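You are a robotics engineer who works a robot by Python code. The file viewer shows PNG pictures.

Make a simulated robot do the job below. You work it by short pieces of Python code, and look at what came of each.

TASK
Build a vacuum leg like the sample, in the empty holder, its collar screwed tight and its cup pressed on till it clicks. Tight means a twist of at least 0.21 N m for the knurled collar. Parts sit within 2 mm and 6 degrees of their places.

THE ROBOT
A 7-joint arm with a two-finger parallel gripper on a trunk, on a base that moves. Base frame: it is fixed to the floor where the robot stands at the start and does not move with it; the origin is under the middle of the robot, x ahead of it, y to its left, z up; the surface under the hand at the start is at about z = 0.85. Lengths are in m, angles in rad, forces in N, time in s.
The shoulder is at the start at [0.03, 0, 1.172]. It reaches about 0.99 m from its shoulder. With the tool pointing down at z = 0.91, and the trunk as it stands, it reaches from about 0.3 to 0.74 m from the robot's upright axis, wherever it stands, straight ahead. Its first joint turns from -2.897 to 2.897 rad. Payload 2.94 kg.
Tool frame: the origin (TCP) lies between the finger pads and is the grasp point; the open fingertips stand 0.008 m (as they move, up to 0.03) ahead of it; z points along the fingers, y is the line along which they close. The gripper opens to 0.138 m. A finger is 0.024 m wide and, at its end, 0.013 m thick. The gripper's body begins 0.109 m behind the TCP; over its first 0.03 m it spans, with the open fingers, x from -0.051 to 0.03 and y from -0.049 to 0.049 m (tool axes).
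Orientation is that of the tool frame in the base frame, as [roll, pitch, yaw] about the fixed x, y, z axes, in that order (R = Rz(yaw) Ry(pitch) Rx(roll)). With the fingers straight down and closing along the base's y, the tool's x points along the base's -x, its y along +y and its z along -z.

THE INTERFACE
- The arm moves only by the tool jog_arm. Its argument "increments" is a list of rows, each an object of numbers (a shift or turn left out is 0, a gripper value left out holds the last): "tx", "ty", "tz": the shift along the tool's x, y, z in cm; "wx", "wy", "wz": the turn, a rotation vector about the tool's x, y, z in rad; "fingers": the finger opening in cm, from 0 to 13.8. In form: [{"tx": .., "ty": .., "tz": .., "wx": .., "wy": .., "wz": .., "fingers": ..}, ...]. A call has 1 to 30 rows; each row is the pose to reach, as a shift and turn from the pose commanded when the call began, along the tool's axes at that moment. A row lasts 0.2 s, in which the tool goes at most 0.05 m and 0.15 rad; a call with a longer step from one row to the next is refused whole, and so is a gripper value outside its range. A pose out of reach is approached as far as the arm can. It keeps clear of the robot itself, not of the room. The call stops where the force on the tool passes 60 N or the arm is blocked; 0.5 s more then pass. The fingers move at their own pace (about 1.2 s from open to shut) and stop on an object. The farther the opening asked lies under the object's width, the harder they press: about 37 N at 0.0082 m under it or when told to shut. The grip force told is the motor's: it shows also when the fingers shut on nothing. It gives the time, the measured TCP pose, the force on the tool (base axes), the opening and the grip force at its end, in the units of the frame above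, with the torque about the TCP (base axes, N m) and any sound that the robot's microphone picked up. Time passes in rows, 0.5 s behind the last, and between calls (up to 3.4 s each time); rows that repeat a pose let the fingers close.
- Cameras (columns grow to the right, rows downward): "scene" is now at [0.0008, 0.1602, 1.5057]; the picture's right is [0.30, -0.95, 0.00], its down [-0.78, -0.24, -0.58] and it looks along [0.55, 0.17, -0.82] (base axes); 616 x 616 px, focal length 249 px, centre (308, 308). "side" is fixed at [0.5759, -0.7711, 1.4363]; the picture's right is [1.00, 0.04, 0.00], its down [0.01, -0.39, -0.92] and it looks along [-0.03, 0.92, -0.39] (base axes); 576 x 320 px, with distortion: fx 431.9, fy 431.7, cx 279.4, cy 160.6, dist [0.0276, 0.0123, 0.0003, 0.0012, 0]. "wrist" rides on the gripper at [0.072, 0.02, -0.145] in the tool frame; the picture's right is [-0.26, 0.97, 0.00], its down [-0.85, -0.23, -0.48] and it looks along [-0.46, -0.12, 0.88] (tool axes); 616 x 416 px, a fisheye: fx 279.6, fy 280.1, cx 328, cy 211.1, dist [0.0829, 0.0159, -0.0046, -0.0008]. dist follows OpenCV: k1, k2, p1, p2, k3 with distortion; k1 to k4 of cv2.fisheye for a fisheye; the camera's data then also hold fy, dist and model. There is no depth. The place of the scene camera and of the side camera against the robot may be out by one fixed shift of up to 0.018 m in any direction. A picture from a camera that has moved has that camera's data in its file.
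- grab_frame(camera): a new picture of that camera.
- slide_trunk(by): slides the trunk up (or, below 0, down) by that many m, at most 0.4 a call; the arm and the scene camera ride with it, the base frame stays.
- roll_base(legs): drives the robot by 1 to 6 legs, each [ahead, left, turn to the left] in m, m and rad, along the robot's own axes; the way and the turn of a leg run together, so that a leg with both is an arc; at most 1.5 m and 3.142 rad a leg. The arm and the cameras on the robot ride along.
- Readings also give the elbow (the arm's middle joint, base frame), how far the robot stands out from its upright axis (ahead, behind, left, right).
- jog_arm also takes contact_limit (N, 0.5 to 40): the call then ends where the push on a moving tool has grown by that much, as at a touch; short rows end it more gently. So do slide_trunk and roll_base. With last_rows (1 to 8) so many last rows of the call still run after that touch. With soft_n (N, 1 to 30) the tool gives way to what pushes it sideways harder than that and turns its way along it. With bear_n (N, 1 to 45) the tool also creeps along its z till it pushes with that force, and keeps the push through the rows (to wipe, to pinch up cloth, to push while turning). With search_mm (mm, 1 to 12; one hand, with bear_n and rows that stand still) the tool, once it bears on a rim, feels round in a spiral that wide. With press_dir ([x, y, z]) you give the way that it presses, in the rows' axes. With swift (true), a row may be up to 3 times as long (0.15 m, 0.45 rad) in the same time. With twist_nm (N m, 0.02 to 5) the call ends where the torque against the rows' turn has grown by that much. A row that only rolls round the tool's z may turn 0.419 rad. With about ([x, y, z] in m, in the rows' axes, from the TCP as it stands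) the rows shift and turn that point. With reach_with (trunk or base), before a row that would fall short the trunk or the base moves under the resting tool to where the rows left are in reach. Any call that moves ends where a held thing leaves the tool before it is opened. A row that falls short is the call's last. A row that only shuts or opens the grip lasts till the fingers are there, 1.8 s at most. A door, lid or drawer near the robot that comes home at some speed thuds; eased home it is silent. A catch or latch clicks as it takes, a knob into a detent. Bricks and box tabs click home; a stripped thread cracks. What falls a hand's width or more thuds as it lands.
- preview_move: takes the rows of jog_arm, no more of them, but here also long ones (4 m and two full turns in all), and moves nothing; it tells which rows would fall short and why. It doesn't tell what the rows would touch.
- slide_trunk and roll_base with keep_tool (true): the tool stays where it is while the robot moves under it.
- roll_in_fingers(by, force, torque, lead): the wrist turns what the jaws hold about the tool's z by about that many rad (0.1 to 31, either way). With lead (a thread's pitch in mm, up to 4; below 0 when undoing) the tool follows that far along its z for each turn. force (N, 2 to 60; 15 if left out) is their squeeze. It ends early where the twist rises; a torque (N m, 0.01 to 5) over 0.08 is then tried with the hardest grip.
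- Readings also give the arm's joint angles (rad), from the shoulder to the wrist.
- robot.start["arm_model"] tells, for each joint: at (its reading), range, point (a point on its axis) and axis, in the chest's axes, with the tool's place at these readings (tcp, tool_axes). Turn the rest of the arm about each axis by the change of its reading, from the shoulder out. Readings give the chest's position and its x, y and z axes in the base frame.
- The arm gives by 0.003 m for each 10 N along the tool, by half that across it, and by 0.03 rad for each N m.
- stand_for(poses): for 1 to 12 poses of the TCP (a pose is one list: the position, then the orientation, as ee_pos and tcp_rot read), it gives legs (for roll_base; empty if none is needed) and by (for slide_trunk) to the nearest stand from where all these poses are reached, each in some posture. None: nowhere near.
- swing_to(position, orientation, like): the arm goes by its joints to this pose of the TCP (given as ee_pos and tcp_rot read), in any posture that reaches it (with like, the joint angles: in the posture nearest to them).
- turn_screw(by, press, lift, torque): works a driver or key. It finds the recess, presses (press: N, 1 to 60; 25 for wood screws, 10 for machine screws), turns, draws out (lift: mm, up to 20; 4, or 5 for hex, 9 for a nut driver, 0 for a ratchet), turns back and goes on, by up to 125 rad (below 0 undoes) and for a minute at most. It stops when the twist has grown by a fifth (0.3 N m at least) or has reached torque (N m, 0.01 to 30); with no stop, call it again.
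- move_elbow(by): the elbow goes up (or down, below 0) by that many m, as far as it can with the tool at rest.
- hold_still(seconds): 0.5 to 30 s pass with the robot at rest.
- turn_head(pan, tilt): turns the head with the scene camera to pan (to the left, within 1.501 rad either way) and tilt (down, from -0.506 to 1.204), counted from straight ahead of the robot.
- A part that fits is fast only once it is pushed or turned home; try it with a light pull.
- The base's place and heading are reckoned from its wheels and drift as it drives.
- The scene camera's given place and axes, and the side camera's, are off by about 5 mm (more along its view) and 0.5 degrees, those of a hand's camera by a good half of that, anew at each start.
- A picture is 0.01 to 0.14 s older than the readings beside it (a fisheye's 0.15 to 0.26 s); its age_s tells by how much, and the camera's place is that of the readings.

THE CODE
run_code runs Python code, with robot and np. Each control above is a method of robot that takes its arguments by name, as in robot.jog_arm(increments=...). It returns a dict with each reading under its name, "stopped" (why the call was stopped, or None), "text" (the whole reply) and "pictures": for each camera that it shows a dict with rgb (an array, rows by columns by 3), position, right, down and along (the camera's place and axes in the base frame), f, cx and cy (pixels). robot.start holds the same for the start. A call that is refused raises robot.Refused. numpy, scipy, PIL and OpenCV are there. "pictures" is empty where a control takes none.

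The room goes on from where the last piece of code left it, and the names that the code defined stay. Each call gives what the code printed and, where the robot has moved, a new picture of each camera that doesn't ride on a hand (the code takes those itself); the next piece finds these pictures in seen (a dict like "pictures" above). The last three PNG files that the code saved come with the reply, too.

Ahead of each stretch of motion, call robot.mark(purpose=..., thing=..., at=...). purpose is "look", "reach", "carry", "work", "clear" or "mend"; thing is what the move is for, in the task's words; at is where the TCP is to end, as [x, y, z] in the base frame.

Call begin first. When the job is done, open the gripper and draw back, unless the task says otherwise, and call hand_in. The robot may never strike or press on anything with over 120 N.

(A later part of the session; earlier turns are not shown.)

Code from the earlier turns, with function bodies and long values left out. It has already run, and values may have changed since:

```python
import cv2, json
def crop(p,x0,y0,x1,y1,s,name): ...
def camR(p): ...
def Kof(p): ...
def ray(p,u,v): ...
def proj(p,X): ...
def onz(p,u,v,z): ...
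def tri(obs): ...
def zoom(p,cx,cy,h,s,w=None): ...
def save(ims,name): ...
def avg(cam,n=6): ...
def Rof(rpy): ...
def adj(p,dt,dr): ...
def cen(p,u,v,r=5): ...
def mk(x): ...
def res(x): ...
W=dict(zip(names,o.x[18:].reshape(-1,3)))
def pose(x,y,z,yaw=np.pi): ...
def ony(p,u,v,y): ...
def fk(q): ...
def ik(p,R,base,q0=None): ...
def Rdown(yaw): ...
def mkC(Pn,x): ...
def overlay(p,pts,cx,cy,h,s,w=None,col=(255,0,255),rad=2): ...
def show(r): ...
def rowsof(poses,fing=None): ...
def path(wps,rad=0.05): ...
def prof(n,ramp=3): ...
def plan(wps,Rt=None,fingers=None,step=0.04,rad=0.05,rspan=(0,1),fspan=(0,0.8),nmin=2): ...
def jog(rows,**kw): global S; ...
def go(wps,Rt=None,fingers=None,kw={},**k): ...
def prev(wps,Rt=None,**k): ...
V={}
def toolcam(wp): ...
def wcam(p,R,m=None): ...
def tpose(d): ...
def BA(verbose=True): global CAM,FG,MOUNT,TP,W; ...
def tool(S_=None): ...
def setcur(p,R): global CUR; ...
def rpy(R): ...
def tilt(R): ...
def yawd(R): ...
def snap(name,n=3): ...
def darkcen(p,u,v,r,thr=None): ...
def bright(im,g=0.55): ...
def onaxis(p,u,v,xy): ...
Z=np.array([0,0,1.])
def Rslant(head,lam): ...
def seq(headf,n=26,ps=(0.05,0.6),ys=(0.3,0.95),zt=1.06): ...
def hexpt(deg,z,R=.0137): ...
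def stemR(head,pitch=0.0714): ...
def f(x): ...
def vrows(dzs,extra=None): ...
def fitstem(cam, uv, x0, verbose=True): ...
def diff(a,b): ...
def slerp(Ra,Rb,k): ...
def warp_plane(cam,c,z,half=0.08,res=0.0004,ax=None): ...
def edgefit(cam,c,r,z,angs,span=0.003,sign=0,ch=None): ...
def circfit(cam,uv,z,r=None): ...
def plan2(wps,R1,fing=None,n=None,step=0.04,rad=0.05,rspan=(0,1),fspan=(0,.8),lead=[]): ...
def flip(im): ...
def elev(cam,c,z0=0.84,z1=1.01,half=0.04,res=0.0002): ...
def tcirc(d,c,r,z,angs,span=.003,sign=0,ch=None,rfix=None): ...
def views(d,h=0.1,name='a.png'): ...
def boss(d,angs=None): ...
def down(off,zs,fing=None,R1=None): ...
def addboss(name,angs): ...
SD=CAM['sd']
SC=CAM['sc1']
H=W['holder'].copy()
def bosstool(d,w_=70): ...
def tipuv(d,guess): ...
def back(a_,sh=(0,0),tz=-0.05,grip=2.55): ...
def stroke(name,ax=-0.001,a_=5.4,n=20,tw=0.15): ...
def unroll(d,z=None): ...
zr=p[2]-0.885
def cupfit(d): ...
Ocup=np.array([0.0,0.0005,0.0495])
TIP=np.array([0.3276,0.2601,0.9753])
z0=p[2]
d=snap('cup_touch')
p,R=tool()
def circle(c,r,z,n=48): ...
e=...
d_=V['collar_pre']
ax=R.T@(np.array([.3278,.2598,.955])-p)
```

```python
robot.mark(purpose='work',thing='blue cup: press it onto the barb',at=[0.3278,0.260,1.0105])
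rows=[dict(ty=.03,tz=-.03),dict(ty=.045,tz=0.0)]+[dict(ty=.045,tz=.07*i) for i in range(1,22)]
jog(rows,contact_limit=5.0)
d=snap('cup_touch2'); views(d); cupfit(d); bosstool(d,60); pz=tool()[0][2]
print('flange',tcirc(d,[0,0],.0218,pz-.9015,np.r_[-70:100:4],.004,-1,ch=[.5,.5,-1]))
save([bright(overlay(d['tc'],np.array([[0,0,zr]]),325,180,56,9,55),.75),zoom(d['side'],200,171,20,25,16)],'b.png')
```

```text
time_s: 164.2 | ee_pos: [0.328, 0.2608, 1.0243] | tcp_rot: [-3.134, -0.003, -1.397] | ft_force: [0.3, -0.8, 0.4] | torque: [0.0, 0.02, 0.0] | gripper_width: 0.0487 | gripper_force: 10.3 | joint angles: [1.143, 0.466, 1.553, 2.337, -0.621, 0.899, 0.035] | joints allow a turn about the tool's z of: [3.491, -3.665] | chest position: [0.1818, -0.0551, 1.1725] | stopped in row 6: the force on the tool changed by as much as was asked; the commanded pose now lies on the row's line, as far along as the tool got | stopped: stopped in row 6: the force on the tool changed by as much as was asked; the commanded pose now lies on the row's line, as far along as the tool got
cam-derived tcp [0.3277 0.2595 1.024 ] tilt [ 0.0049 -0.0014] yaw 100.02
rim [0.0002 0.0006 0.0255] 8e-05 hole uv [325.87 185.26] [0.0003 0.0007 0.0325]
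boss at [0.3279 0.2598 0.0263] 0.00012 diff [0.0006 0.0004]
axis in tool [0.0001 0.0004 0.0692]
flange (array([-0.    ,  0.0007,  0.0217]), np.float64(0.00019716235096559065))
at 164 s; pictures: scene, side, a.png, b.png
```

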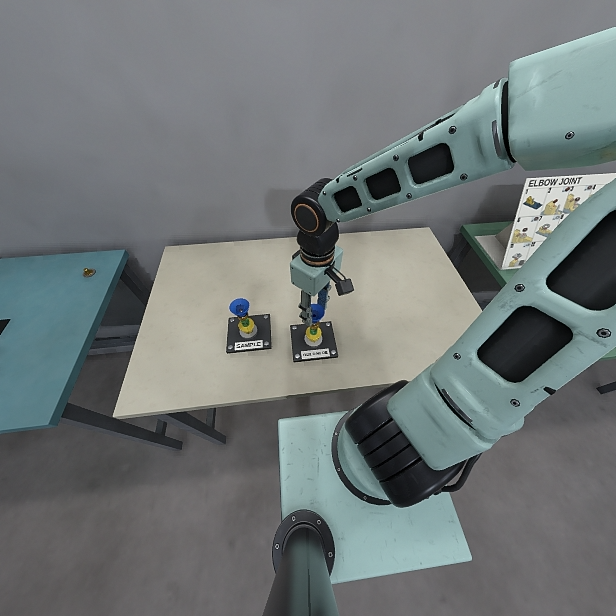

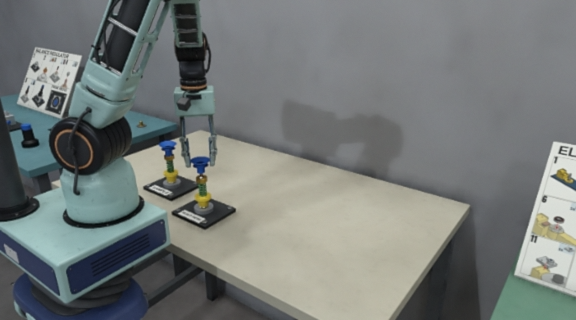

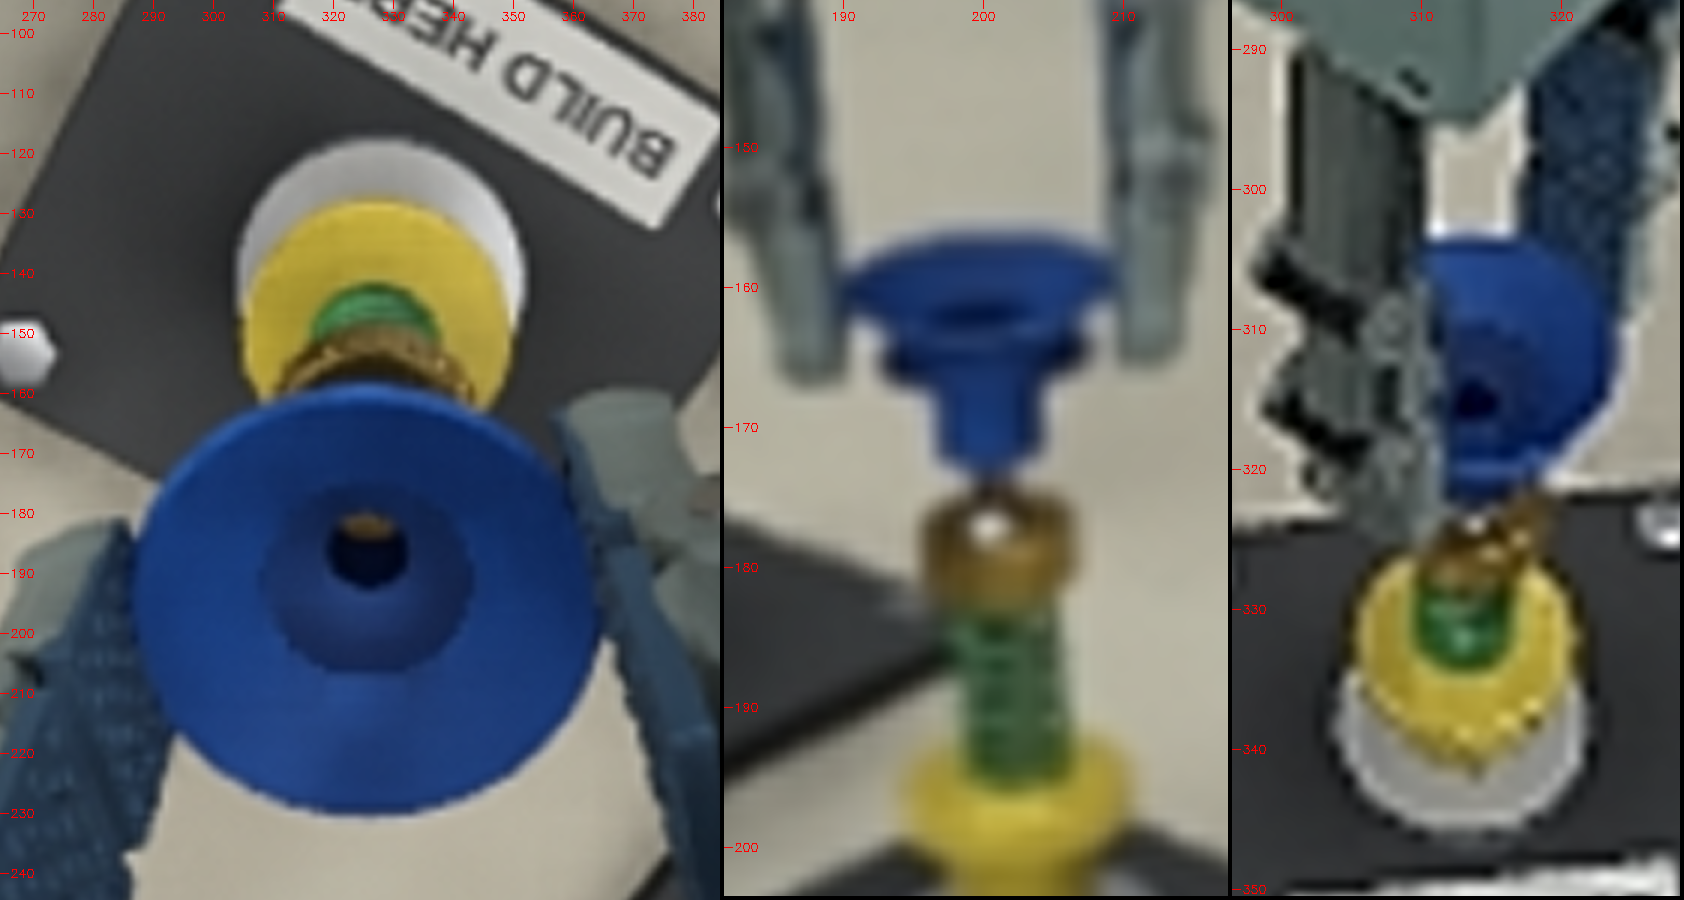

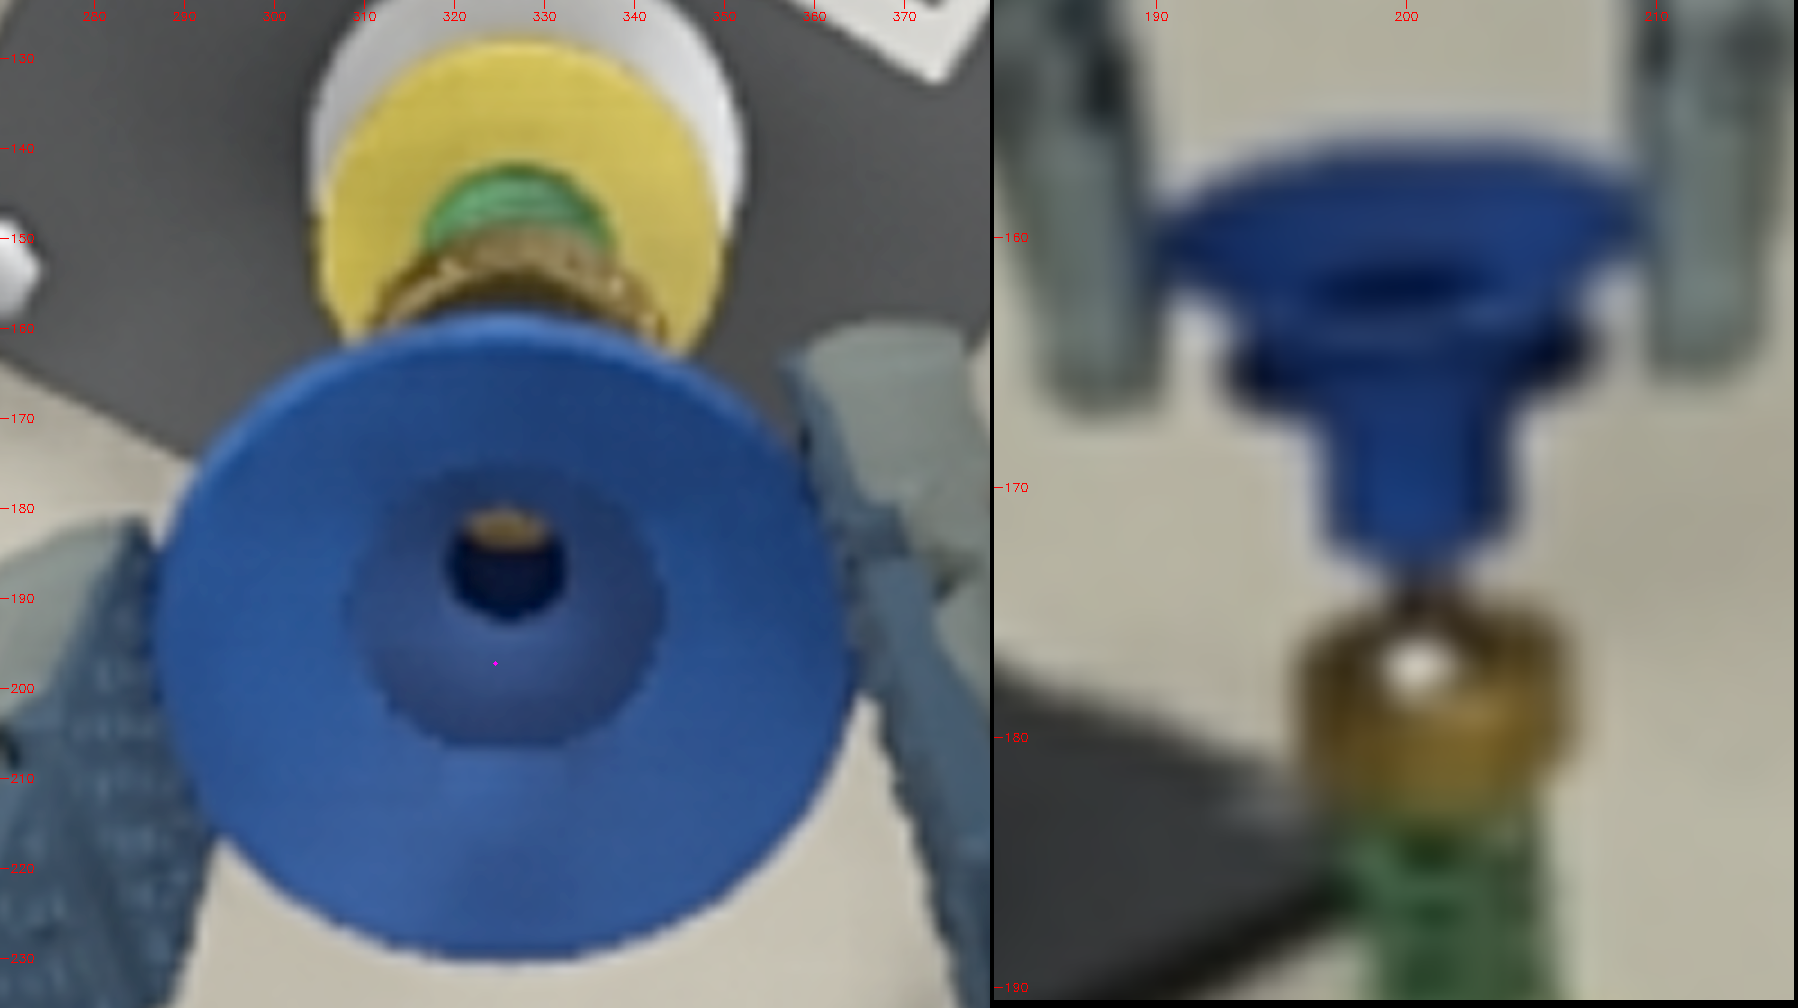

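```python
rows=[dict(tx=-.02,tz=-.03,fingers=4.22),dict(tx=-.045,tz=-.03),dict(tx=-.045,tz=0.0)]+[dict(tx=-.045,tz=.07*i) for i in range(1,27)]
jog(rows,contact_limit=12.0)
def chk(name):
    d=snap(name); views(d); cupfit(d); bosstool(d,60); pz=tool()[0][2]
    print('flange',tcirc(d,[0,0],.0218,pz-.9015,np.r_[-60:90:4],.004,-1,ch=[.5,.5,-1]))
    save([bright(overlay(d['tc'],np.array([[0,0,zr]]),325,180,56,9,55),.75),zoom(d['side'],200,171,20,25,16)],'b.png'); return d
d=chk('cup_press1')
```

```text
time_s: 170.4 | ee_pos: [0.3282, 0.2601, 1.0121] | tcp_rot: [-3.136, 0.001, -1.396] | ft_force: [1.2, -1.1, -0.2] | torque: [-0.09, -0.1, 0.02] | gripper_width: 0.0487 | gripper_force: 24.8 | joint angles: [1.096, 0.468, 1.492, 2.354, -0.646, 0.857, 0.051] | joints allow a turn about the tool's z of: [3.491, -3.665] | chest position: [0.1829, -0.0559, 1.1734] | heard: snap | stopped in row 28: the force on the tool changed by as much as was asked; the commanded pose now lies on the row's line, as far along as the tool got | stopped: stopped in row 28: the force on the tool changed by as much as was asked; the commanded pose now lies on the row's line, as far along as the tool got
cam-derived tcp [0.3275 0.259  1.0124] tilt [0.0041 0.0022] yaw 99.96
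rim [0.0001 0.0005 0.0254] 8e-05 hole uv [325.9  184.99] [0.0005 0.0008 0.0325]
boss at [0.3279 0.2598 0.0261] 0.00011 diff [0.0005 0.0004]
axis in tool [-0.0002  0.0002  0.0572]
flange (array([-0.    ,  0.0005,  0.0215]), np.float64(0.0001996881192805281))
at 170 s; pictures: scene, side, a.png, b.png
```

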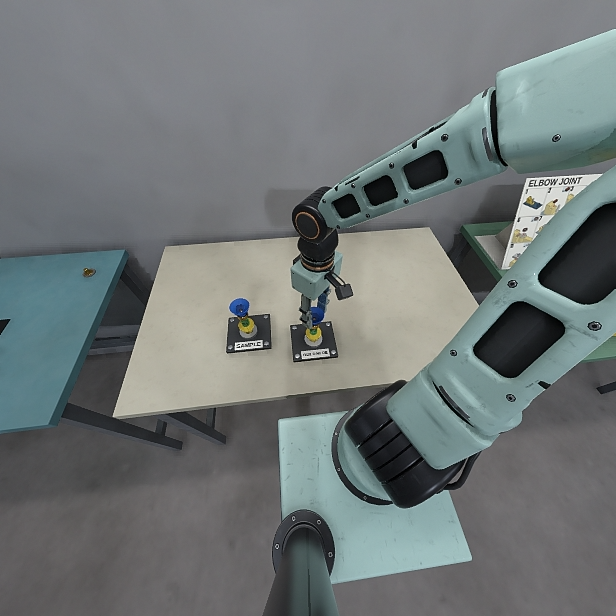

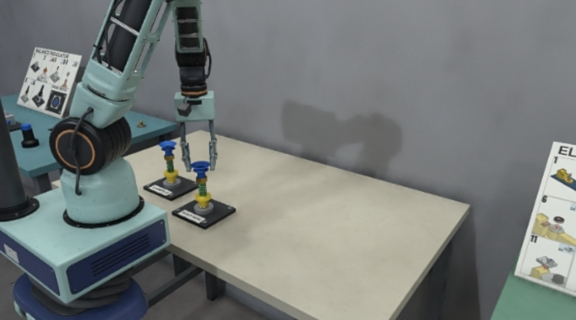

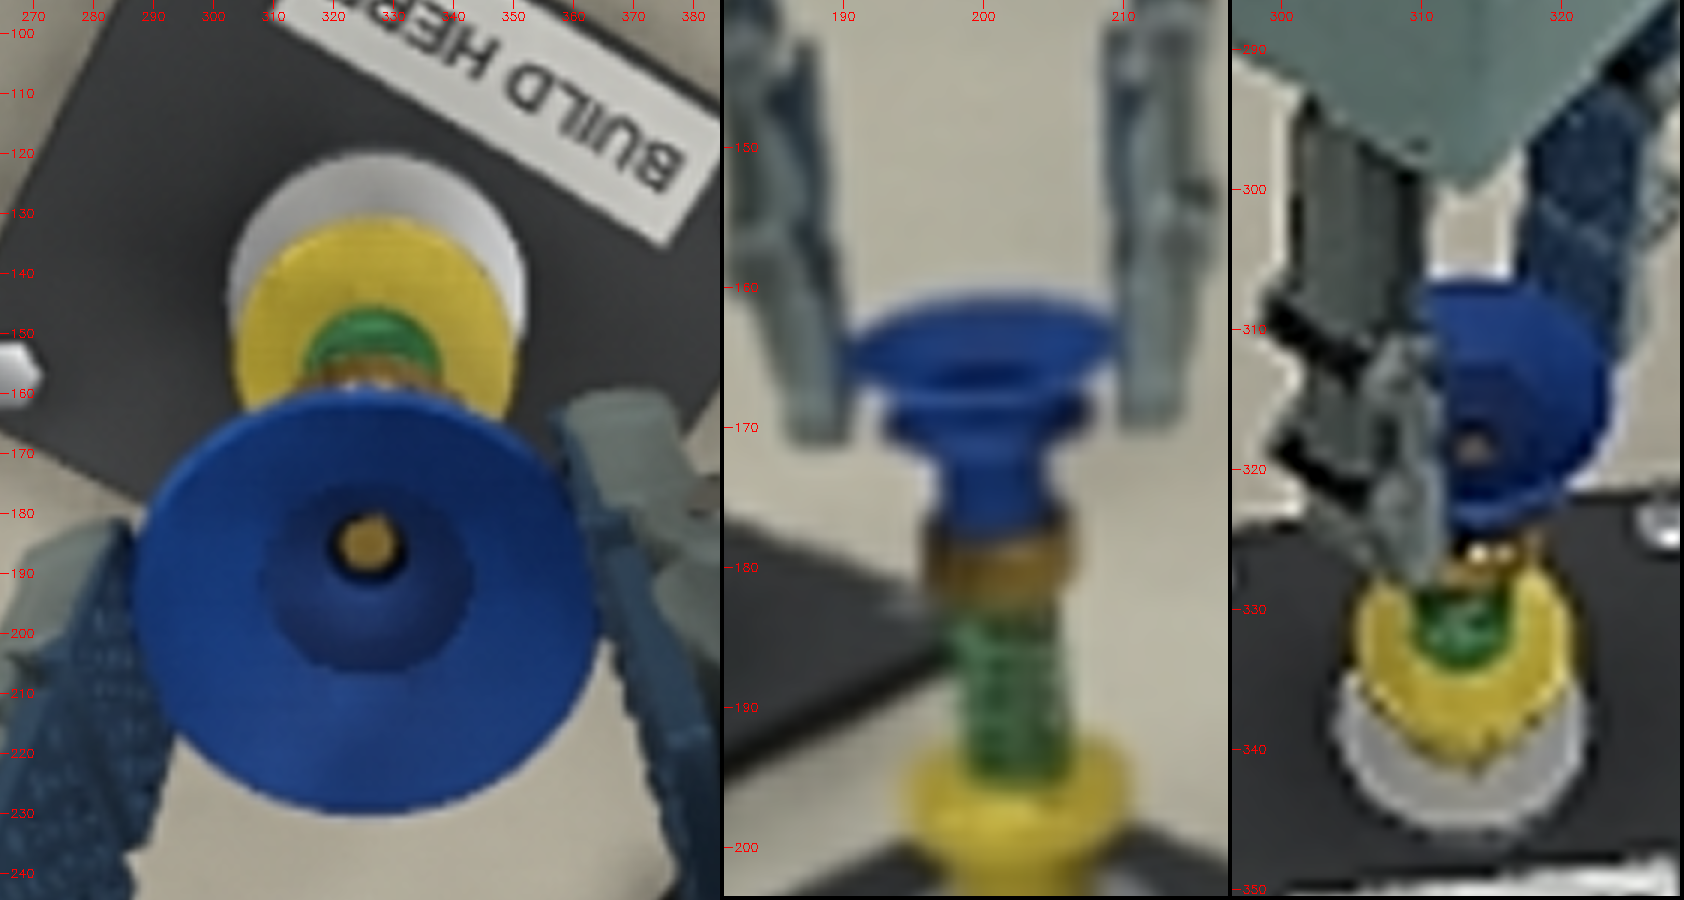

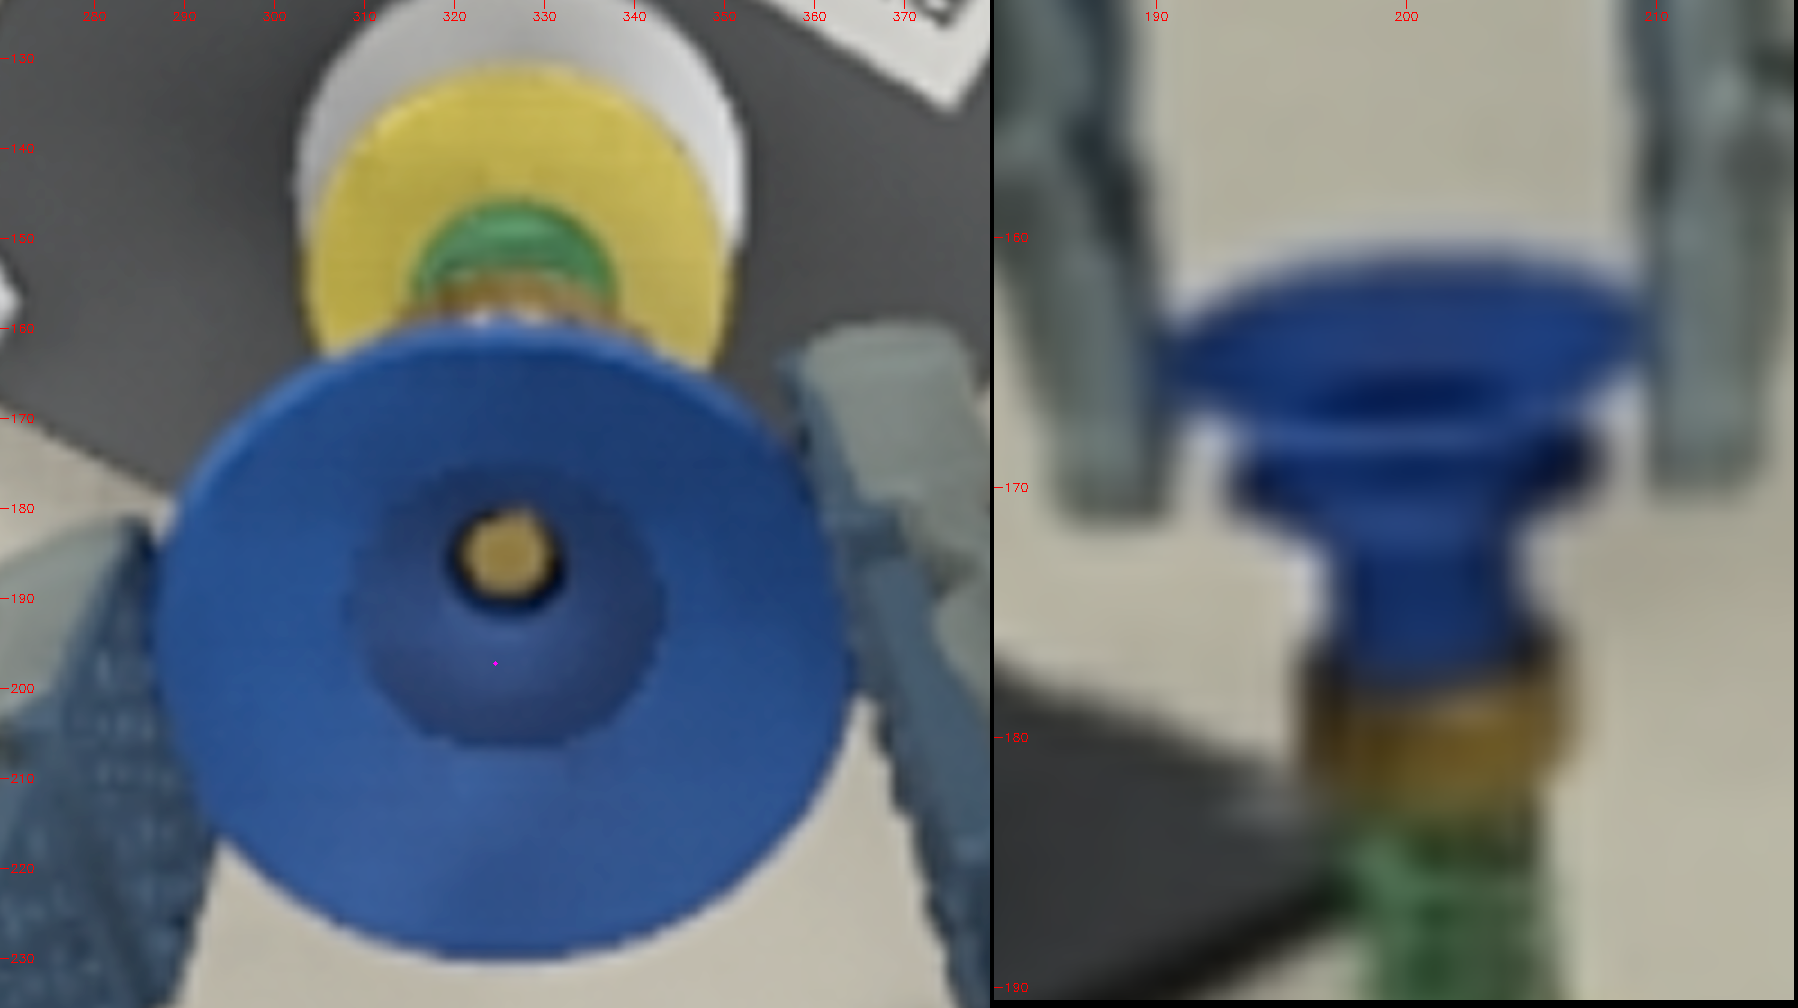

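```python
cd=dict(SD,rgb=d['side']['rgb']); AX=np.array([.3278,.2598])
sm=np.array([W['sample'][0],W['sample'][1]])
def profile(cam,c,ch,z0=.85,z1=1.02,half=.004):
    dv=np.array(c[:2])-cam['position'][:2]; dv/=np.linalg.norm(dv); rt=np.array([dv[1],-dv[0],0]); zz=np.arange(z0,z1,.0002)
    A,B=np.meshgrid(np.linspace(-half,half,9),zz); X=np.array([c[0],c[1],0])+A.reshape(-1,1)*rt+B.reshape(-1,1)*Z
    uv=proj(cam,X).reshape(*A.shape,2).astype(np.float32); return zz,cv2.remap(cam['rgb'].astype(np.float32)@np.array(ch,np.float32),uv[...,0],uv[...,1],cv2.INTER_CUBIC).mean(1)
def edge(cam,c,ch,lo,hi,sg,r):
    zz,v=profile(cam,c,ch); g=sg*np.gradient(cv2.GaussianBlur(v[None],(0,0),4)[0]); m=(zz>lo)&(zz<hi); g=np.clip(g-0.5*g[m].max(),0,None)*m; z_=(g*zz).sum()/g.sum()
    D=np.linalg.norm(np.array(c[:2])-cam['position'][:2]); return z_+(cam['position'][2]-z_)*r/D
def levels(cam):
    for nm,c in (('sample',sm),('mine',AX)):
        L_=dict(boss_bot=edge(cam,c,[.33,.33,.33],.85,.857,1,.026),guide_top=edge(cam,c,[1,0,0],.896,.912,-1,.011),collar_bot=edge(cam,c,[1,-1,0],.935,.95,1,.015),cup_bot=edge(cam,c,[-1,0,1],.95,.965,1,.011),cup_far=edge(cam,c,[-1,0,1],1.0,1.016,-1,-.025))
        print(nm,{k:round(float(v),4) for k,v in L_.items()})
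levels(cd)
save([elev(cd,W['sample'],z1=1.02),elev(cd,np.r_[AX,0],z1=1.02)],'c.png')
```

```text
sample {'boss_bot': 0.8691, 'guide_top': 0.9081, 'collar_bot': 0.9496, 'cup_bot': 0.9617, 'cup_far': 0.998}
mine {'boss_bot': 0.8705, 'guide_top': 0.9076, 'collar_bot': 0.9478, 'cup_bot': 0.961, 'cup_far': 0.9948}
at 170 s; pictures: c.png
```

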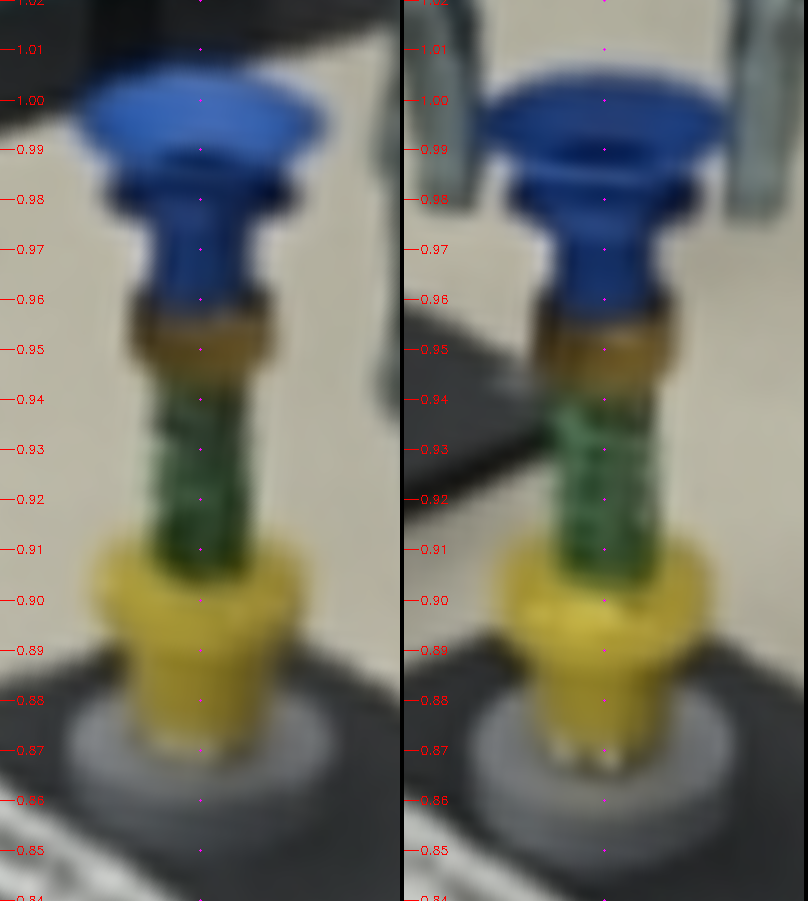

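```python
robot.mark(purpose='work',thing='blue cup: check it with a light pull',at=[0.3278,0.2598,1.0145])
jog([dict(tz=-.08),dict(tz=-.16),dict(tz=-.24),dict(tz=-.24),dict(tz=-.24)])
d=chk('cup_pull')
print('tip',[np.round(cen(V[n]['wrist'],325.8,185.2,6),2) for n in ('cup_press1','cup_pull')])
cd=dict(SD,rgb=d['side']['rgb']); levels(cd)
```

```text
time_s: 171.5 | ee_pos: [0.3265, 0.2609, 1.0115] | tcp_rot: [-3.133, -0.004, -1.396] | ft_force: [1.9, -2.0, -5.6] | mean force: [1.54, -0.89, -4.1] | torque: [-0.13, -0.23, 0.02] | gripper_width: 0.0487 | gripper_force: 24.1 | joint angles: [1.091, 0.464, 1.492, 2.353, -0.642, 0.862, 0.052] | joints allow a turn about the tool's z of: [3.491, -3.665] | chest position: [0.1831, -0.0558, 1.1735] | stopped: None
cam-derived tcp [0.3272 0.2617 1.0129] tilt [0.0068 0.0013] yaw 100.09
rim [0.0001 0.0005 0.0254] 8e-05 hole uv [325.87 185.1 ] [0.0005 0.0007 0.0325]
boss at [0.3274 0.2613 0.0263] 9e-05 diff [0.     0.0018]
axis in tool [ 0.     -0.0001  0.0572]
flange (array([-0.0001,  0.0005,  0.0215]), np.float64(0.0001774042385290723))
tip [array([325.9 , 184.94]), array([325.78, 184.99])]
sample {'boss_bot': 0.869, 'guide_top': 0.9081, 'collar_bot': 0.9493, 'cup_bot': 0.9617, 'cup_far': 0.9979}
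mine {'boss_bot': 0.8706, 'guide_top': 0.9091, 'collar_bot': 0.9495, 'cup_bot': 0.9626, 'cup_far': 0.9962}
at 172 s; pictures: scene, side, a.png, b.png
```

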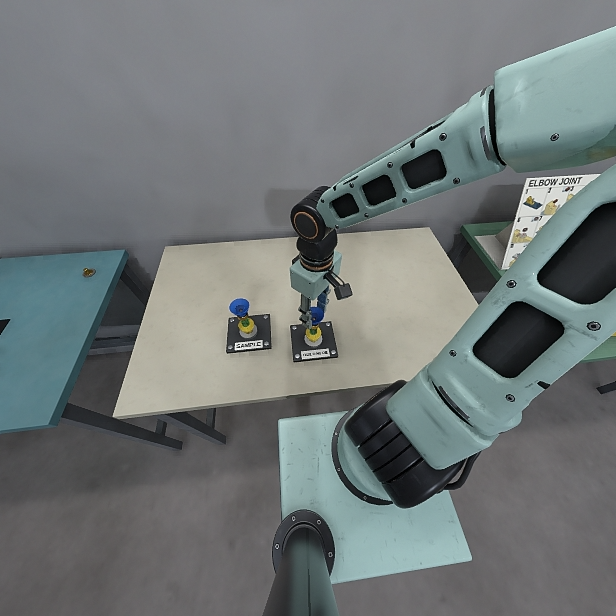

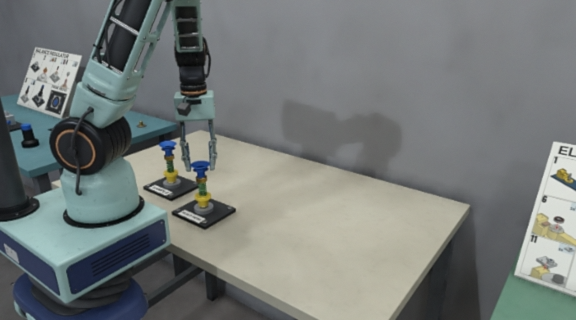

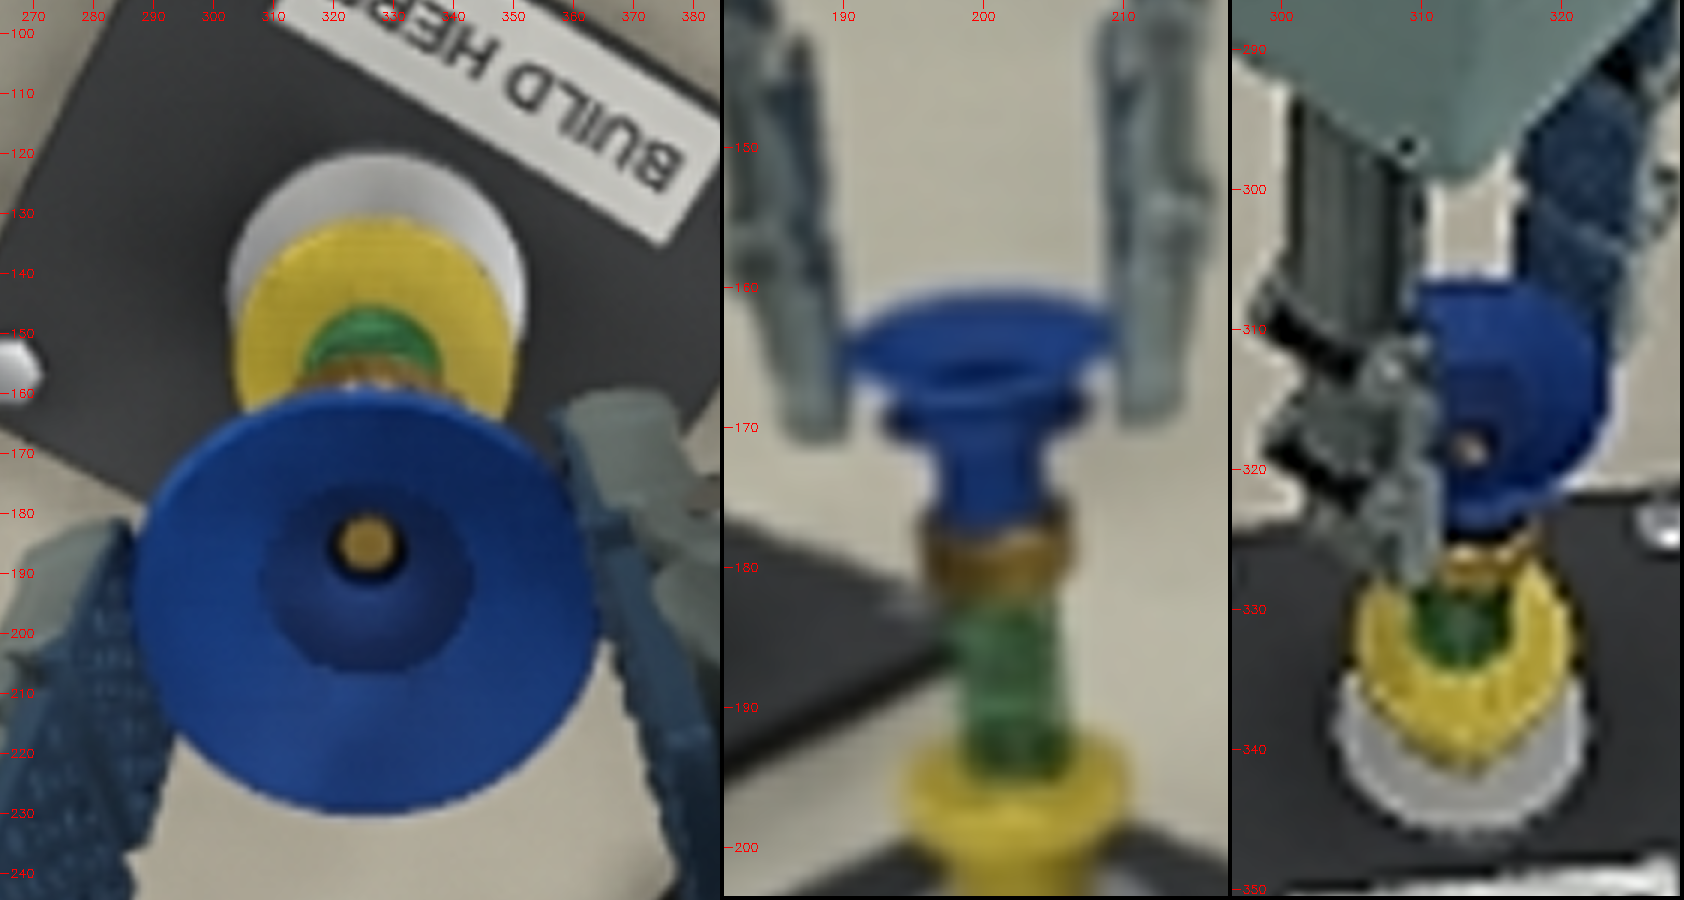

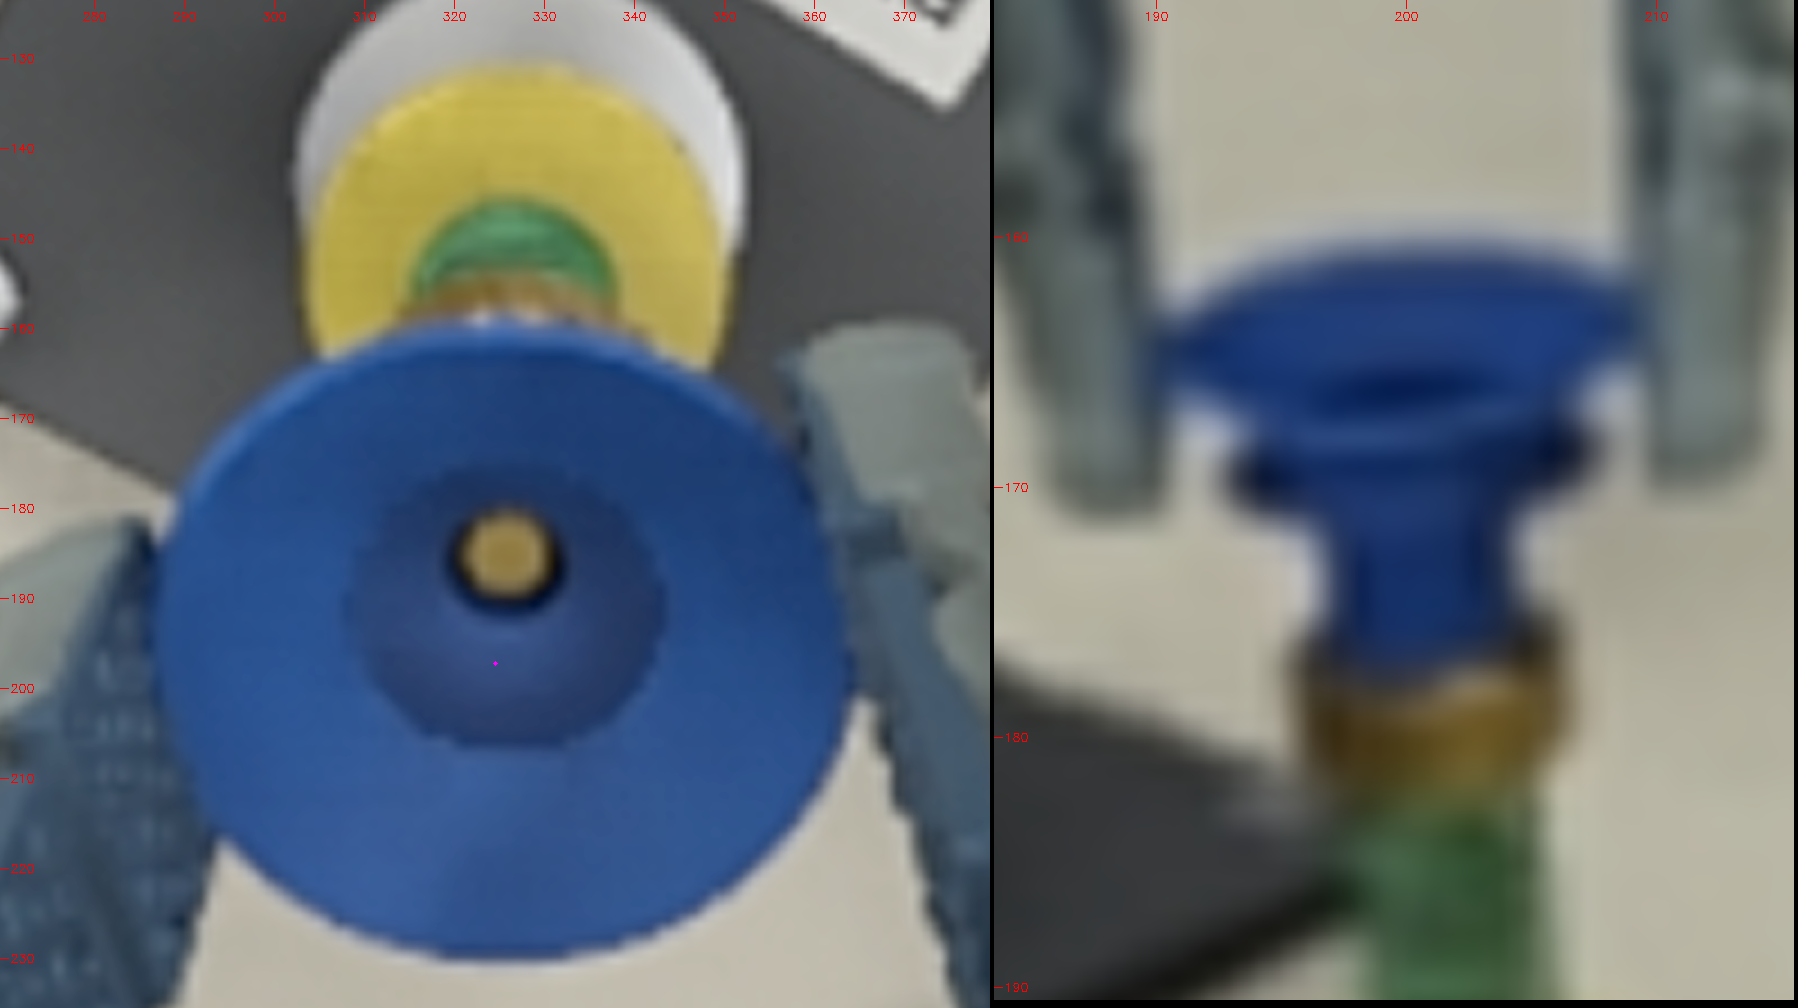

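```python
jog([dict(tz=.1),dict(tz=.2),dict(tz=.3)],contact_limit=12.0)
p,R=tool()
robot.mark(purpose='clear',thing='vacuum leg',at=[float(p[0]),float(p[1]),1.14])
jog(down([0,0],[p[2],p[2],p[2]+.004,p[2]+.018,p[2]+.045,p[2]+.08,p[2]+.112,1.14],[5.8,6.8,7.4,8,8,8,8,8]))
d=snap('final',5); cd=dict(SD,rgb=d['side']['rgb']); levels(cd); p,R=tool()
x,e=circfit(d['cam'],edgefit(d['cam'],AX,.025,.9955,np.r_[0:360:6],.005,-1,[-1,0,1]),.9955); print('rim',x,e); bosstool(d,70)
save([elev(cd,W['sample'],z1=1.02),elev(cd,np.r_[AX,0],z1=1.02),elev(dict(SD,rgb=V['0']['side']['rgb']),W['sample'],z1=1.02)],'a.png')
save([zoom(d['wrist'],308,208,208,2,308)],'b.png'); save([zoom(d['scene'],280,328,40,10,66)],'c.png')
```

```text
time_s: 172.4 | ee_pos: [0.3283, 0.26, 1.0112] | tcp_rot: [-3.134, -0.004, -1.396] | ft_force: [1.8, -2.4, 2.3] | torque: [-0.18, -0.21, 0.03] | gripper_width: 0.0487 | gripper_force: 24.7 | joint angles: [1.086, 0.468, 1.484, 2.351, -0.646, 0.859, 0.054] | joints allow a turn about the tool's z of: [3.491, -3.665] | chest position: [0.183, -0.0563, 1.1737] | stopped: None
time_s: 174.9 | ee_pos: [0.3268, 0.2593, 1.1399] | tcp_rot: [-3.138, 0.004, -1.396] | ft_force: [-1.0, 0.8, -0.6] | torque: [0.02, 0.03, -0.03] | gripper_width: 0.0802 | gripper_force: 0.1 | joint angles: [1.459, 0.501, 1.993, 2.155, -0.483, 1.241, -0.042] | joints allow a turn about the tool's z of: [3.491, -3.665] | chest position: [0.1828, -0.0559, 1.1735] | stopped: None
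cam-derived tcp [0.3261 0.2606 1.1412] tilt [-0.0001  0.0063] yaw 100.08
sample {'boss_bot': 0.8677, 'guide_top': 0.9081, 'collar_bot': 0.9494, 'cup_bot': 0.9616, 'cup_far': 0.9979}
mine {'boss_bot': 0.8705, 'guide_top': 0.9072, 'collar_bot': 0.947, 'cup_bot': 0.9605, 'cup_far': 0.995}
rim [0.3272 0.2597 0.026 ] 0.0002109741514116463
boss at [0.3275 0.2597 0.0267] 0.00012 diff [0.0001 0.0003]
axis in tool [ 0.0013 -0.0006  0.1855]
at 175 s; pictures: scene, side, a.png, b.png, c.png
```

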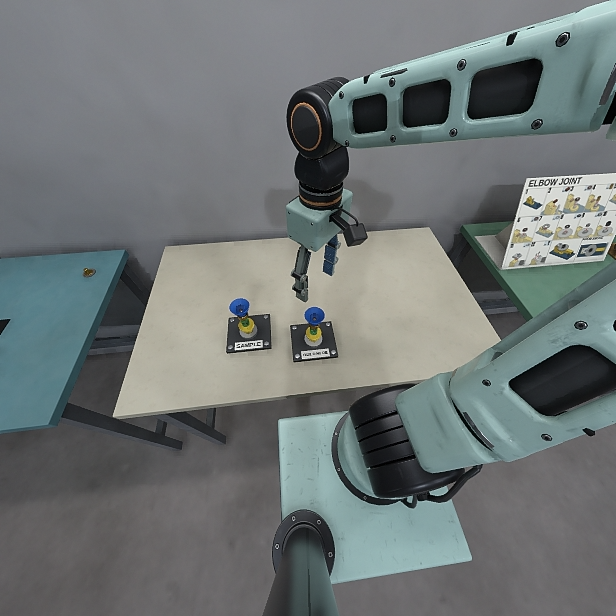

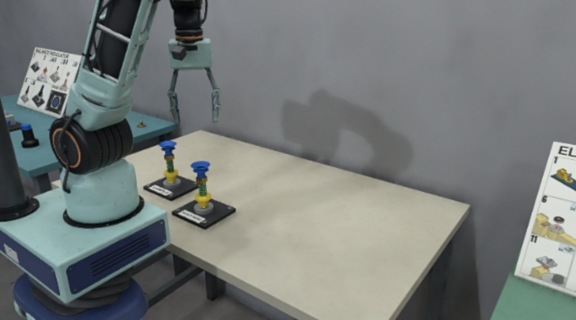

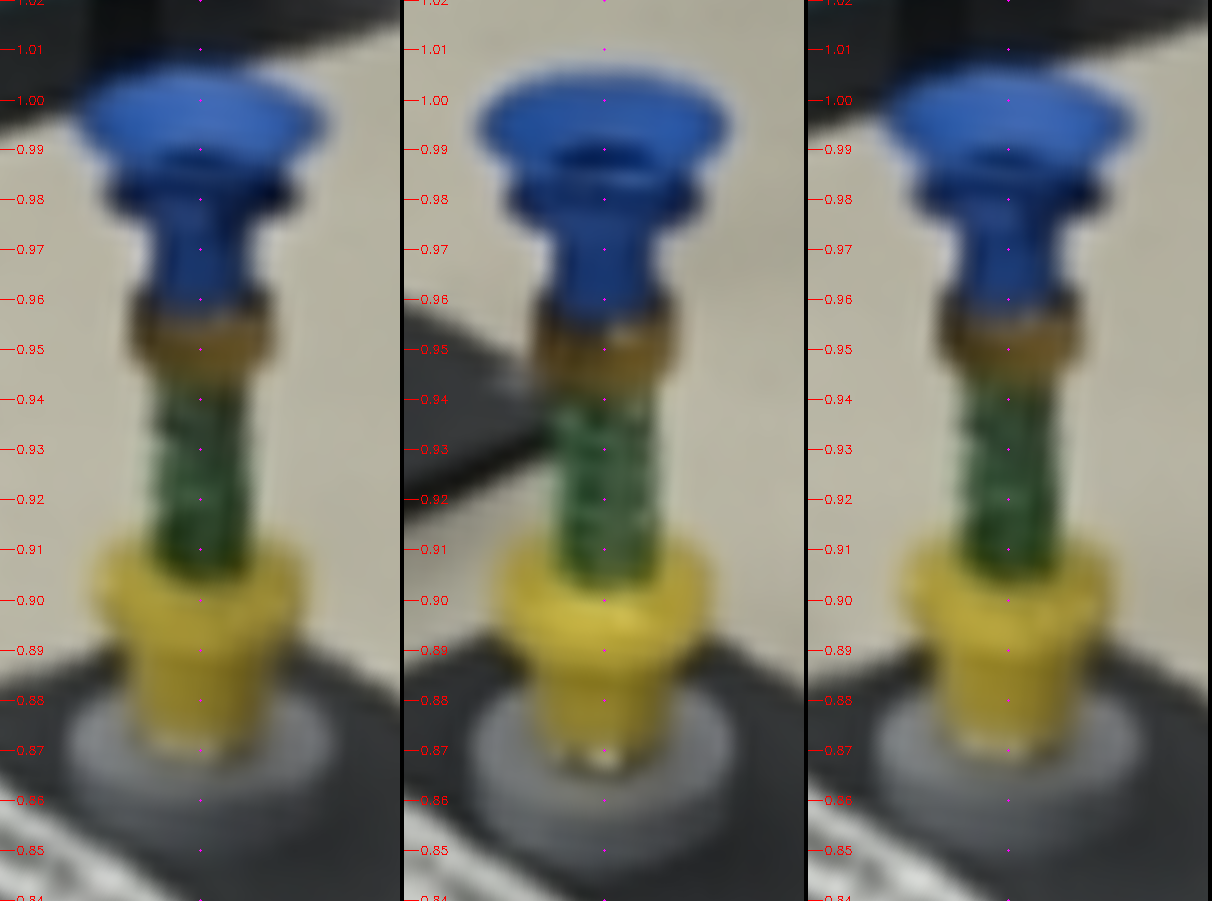

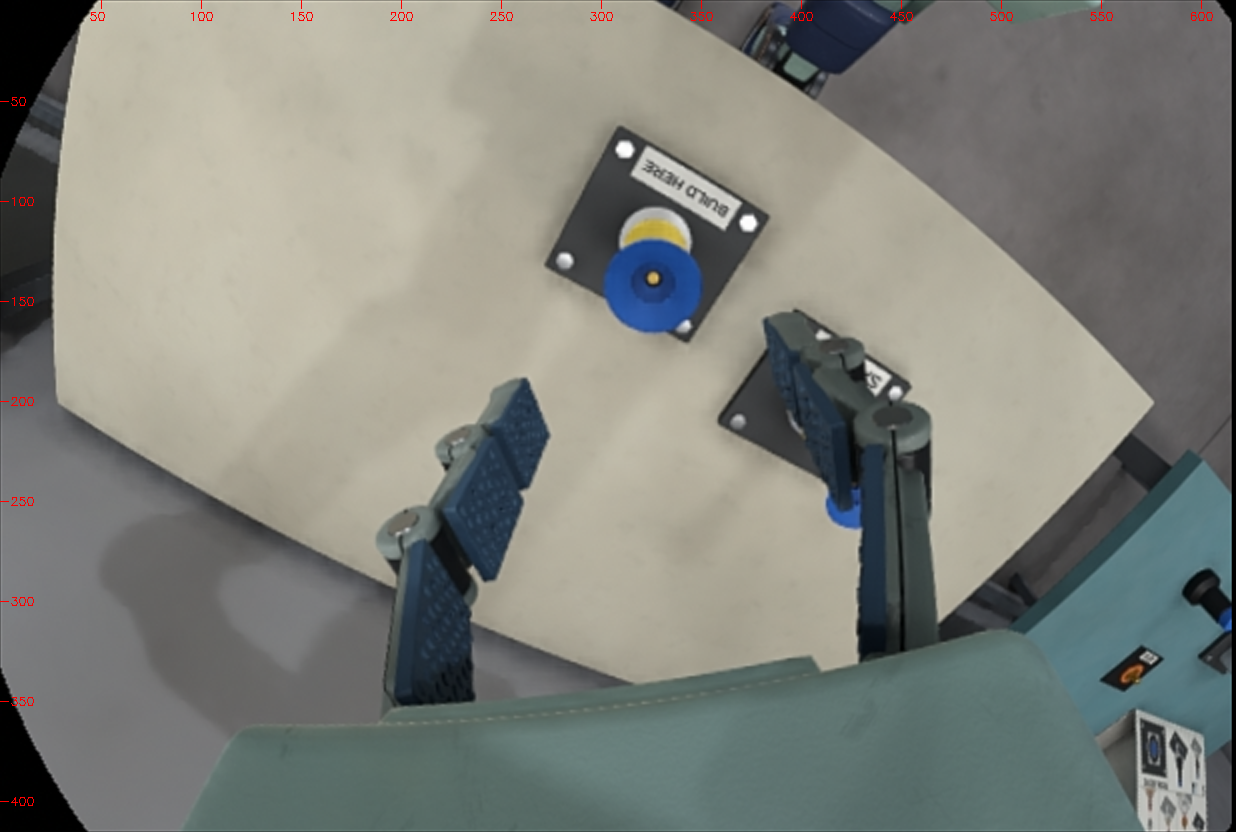

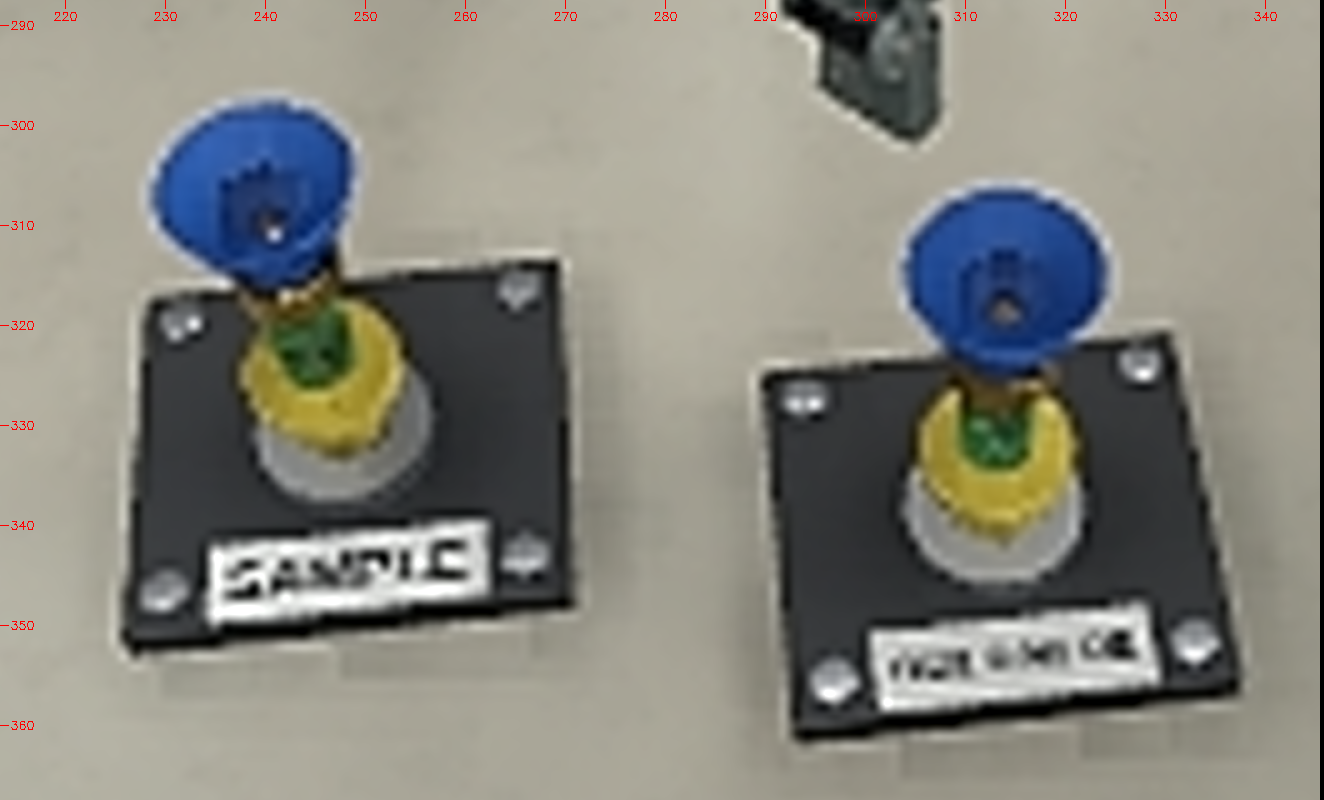

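Request:
hand_in()

```text
Handed in.
```

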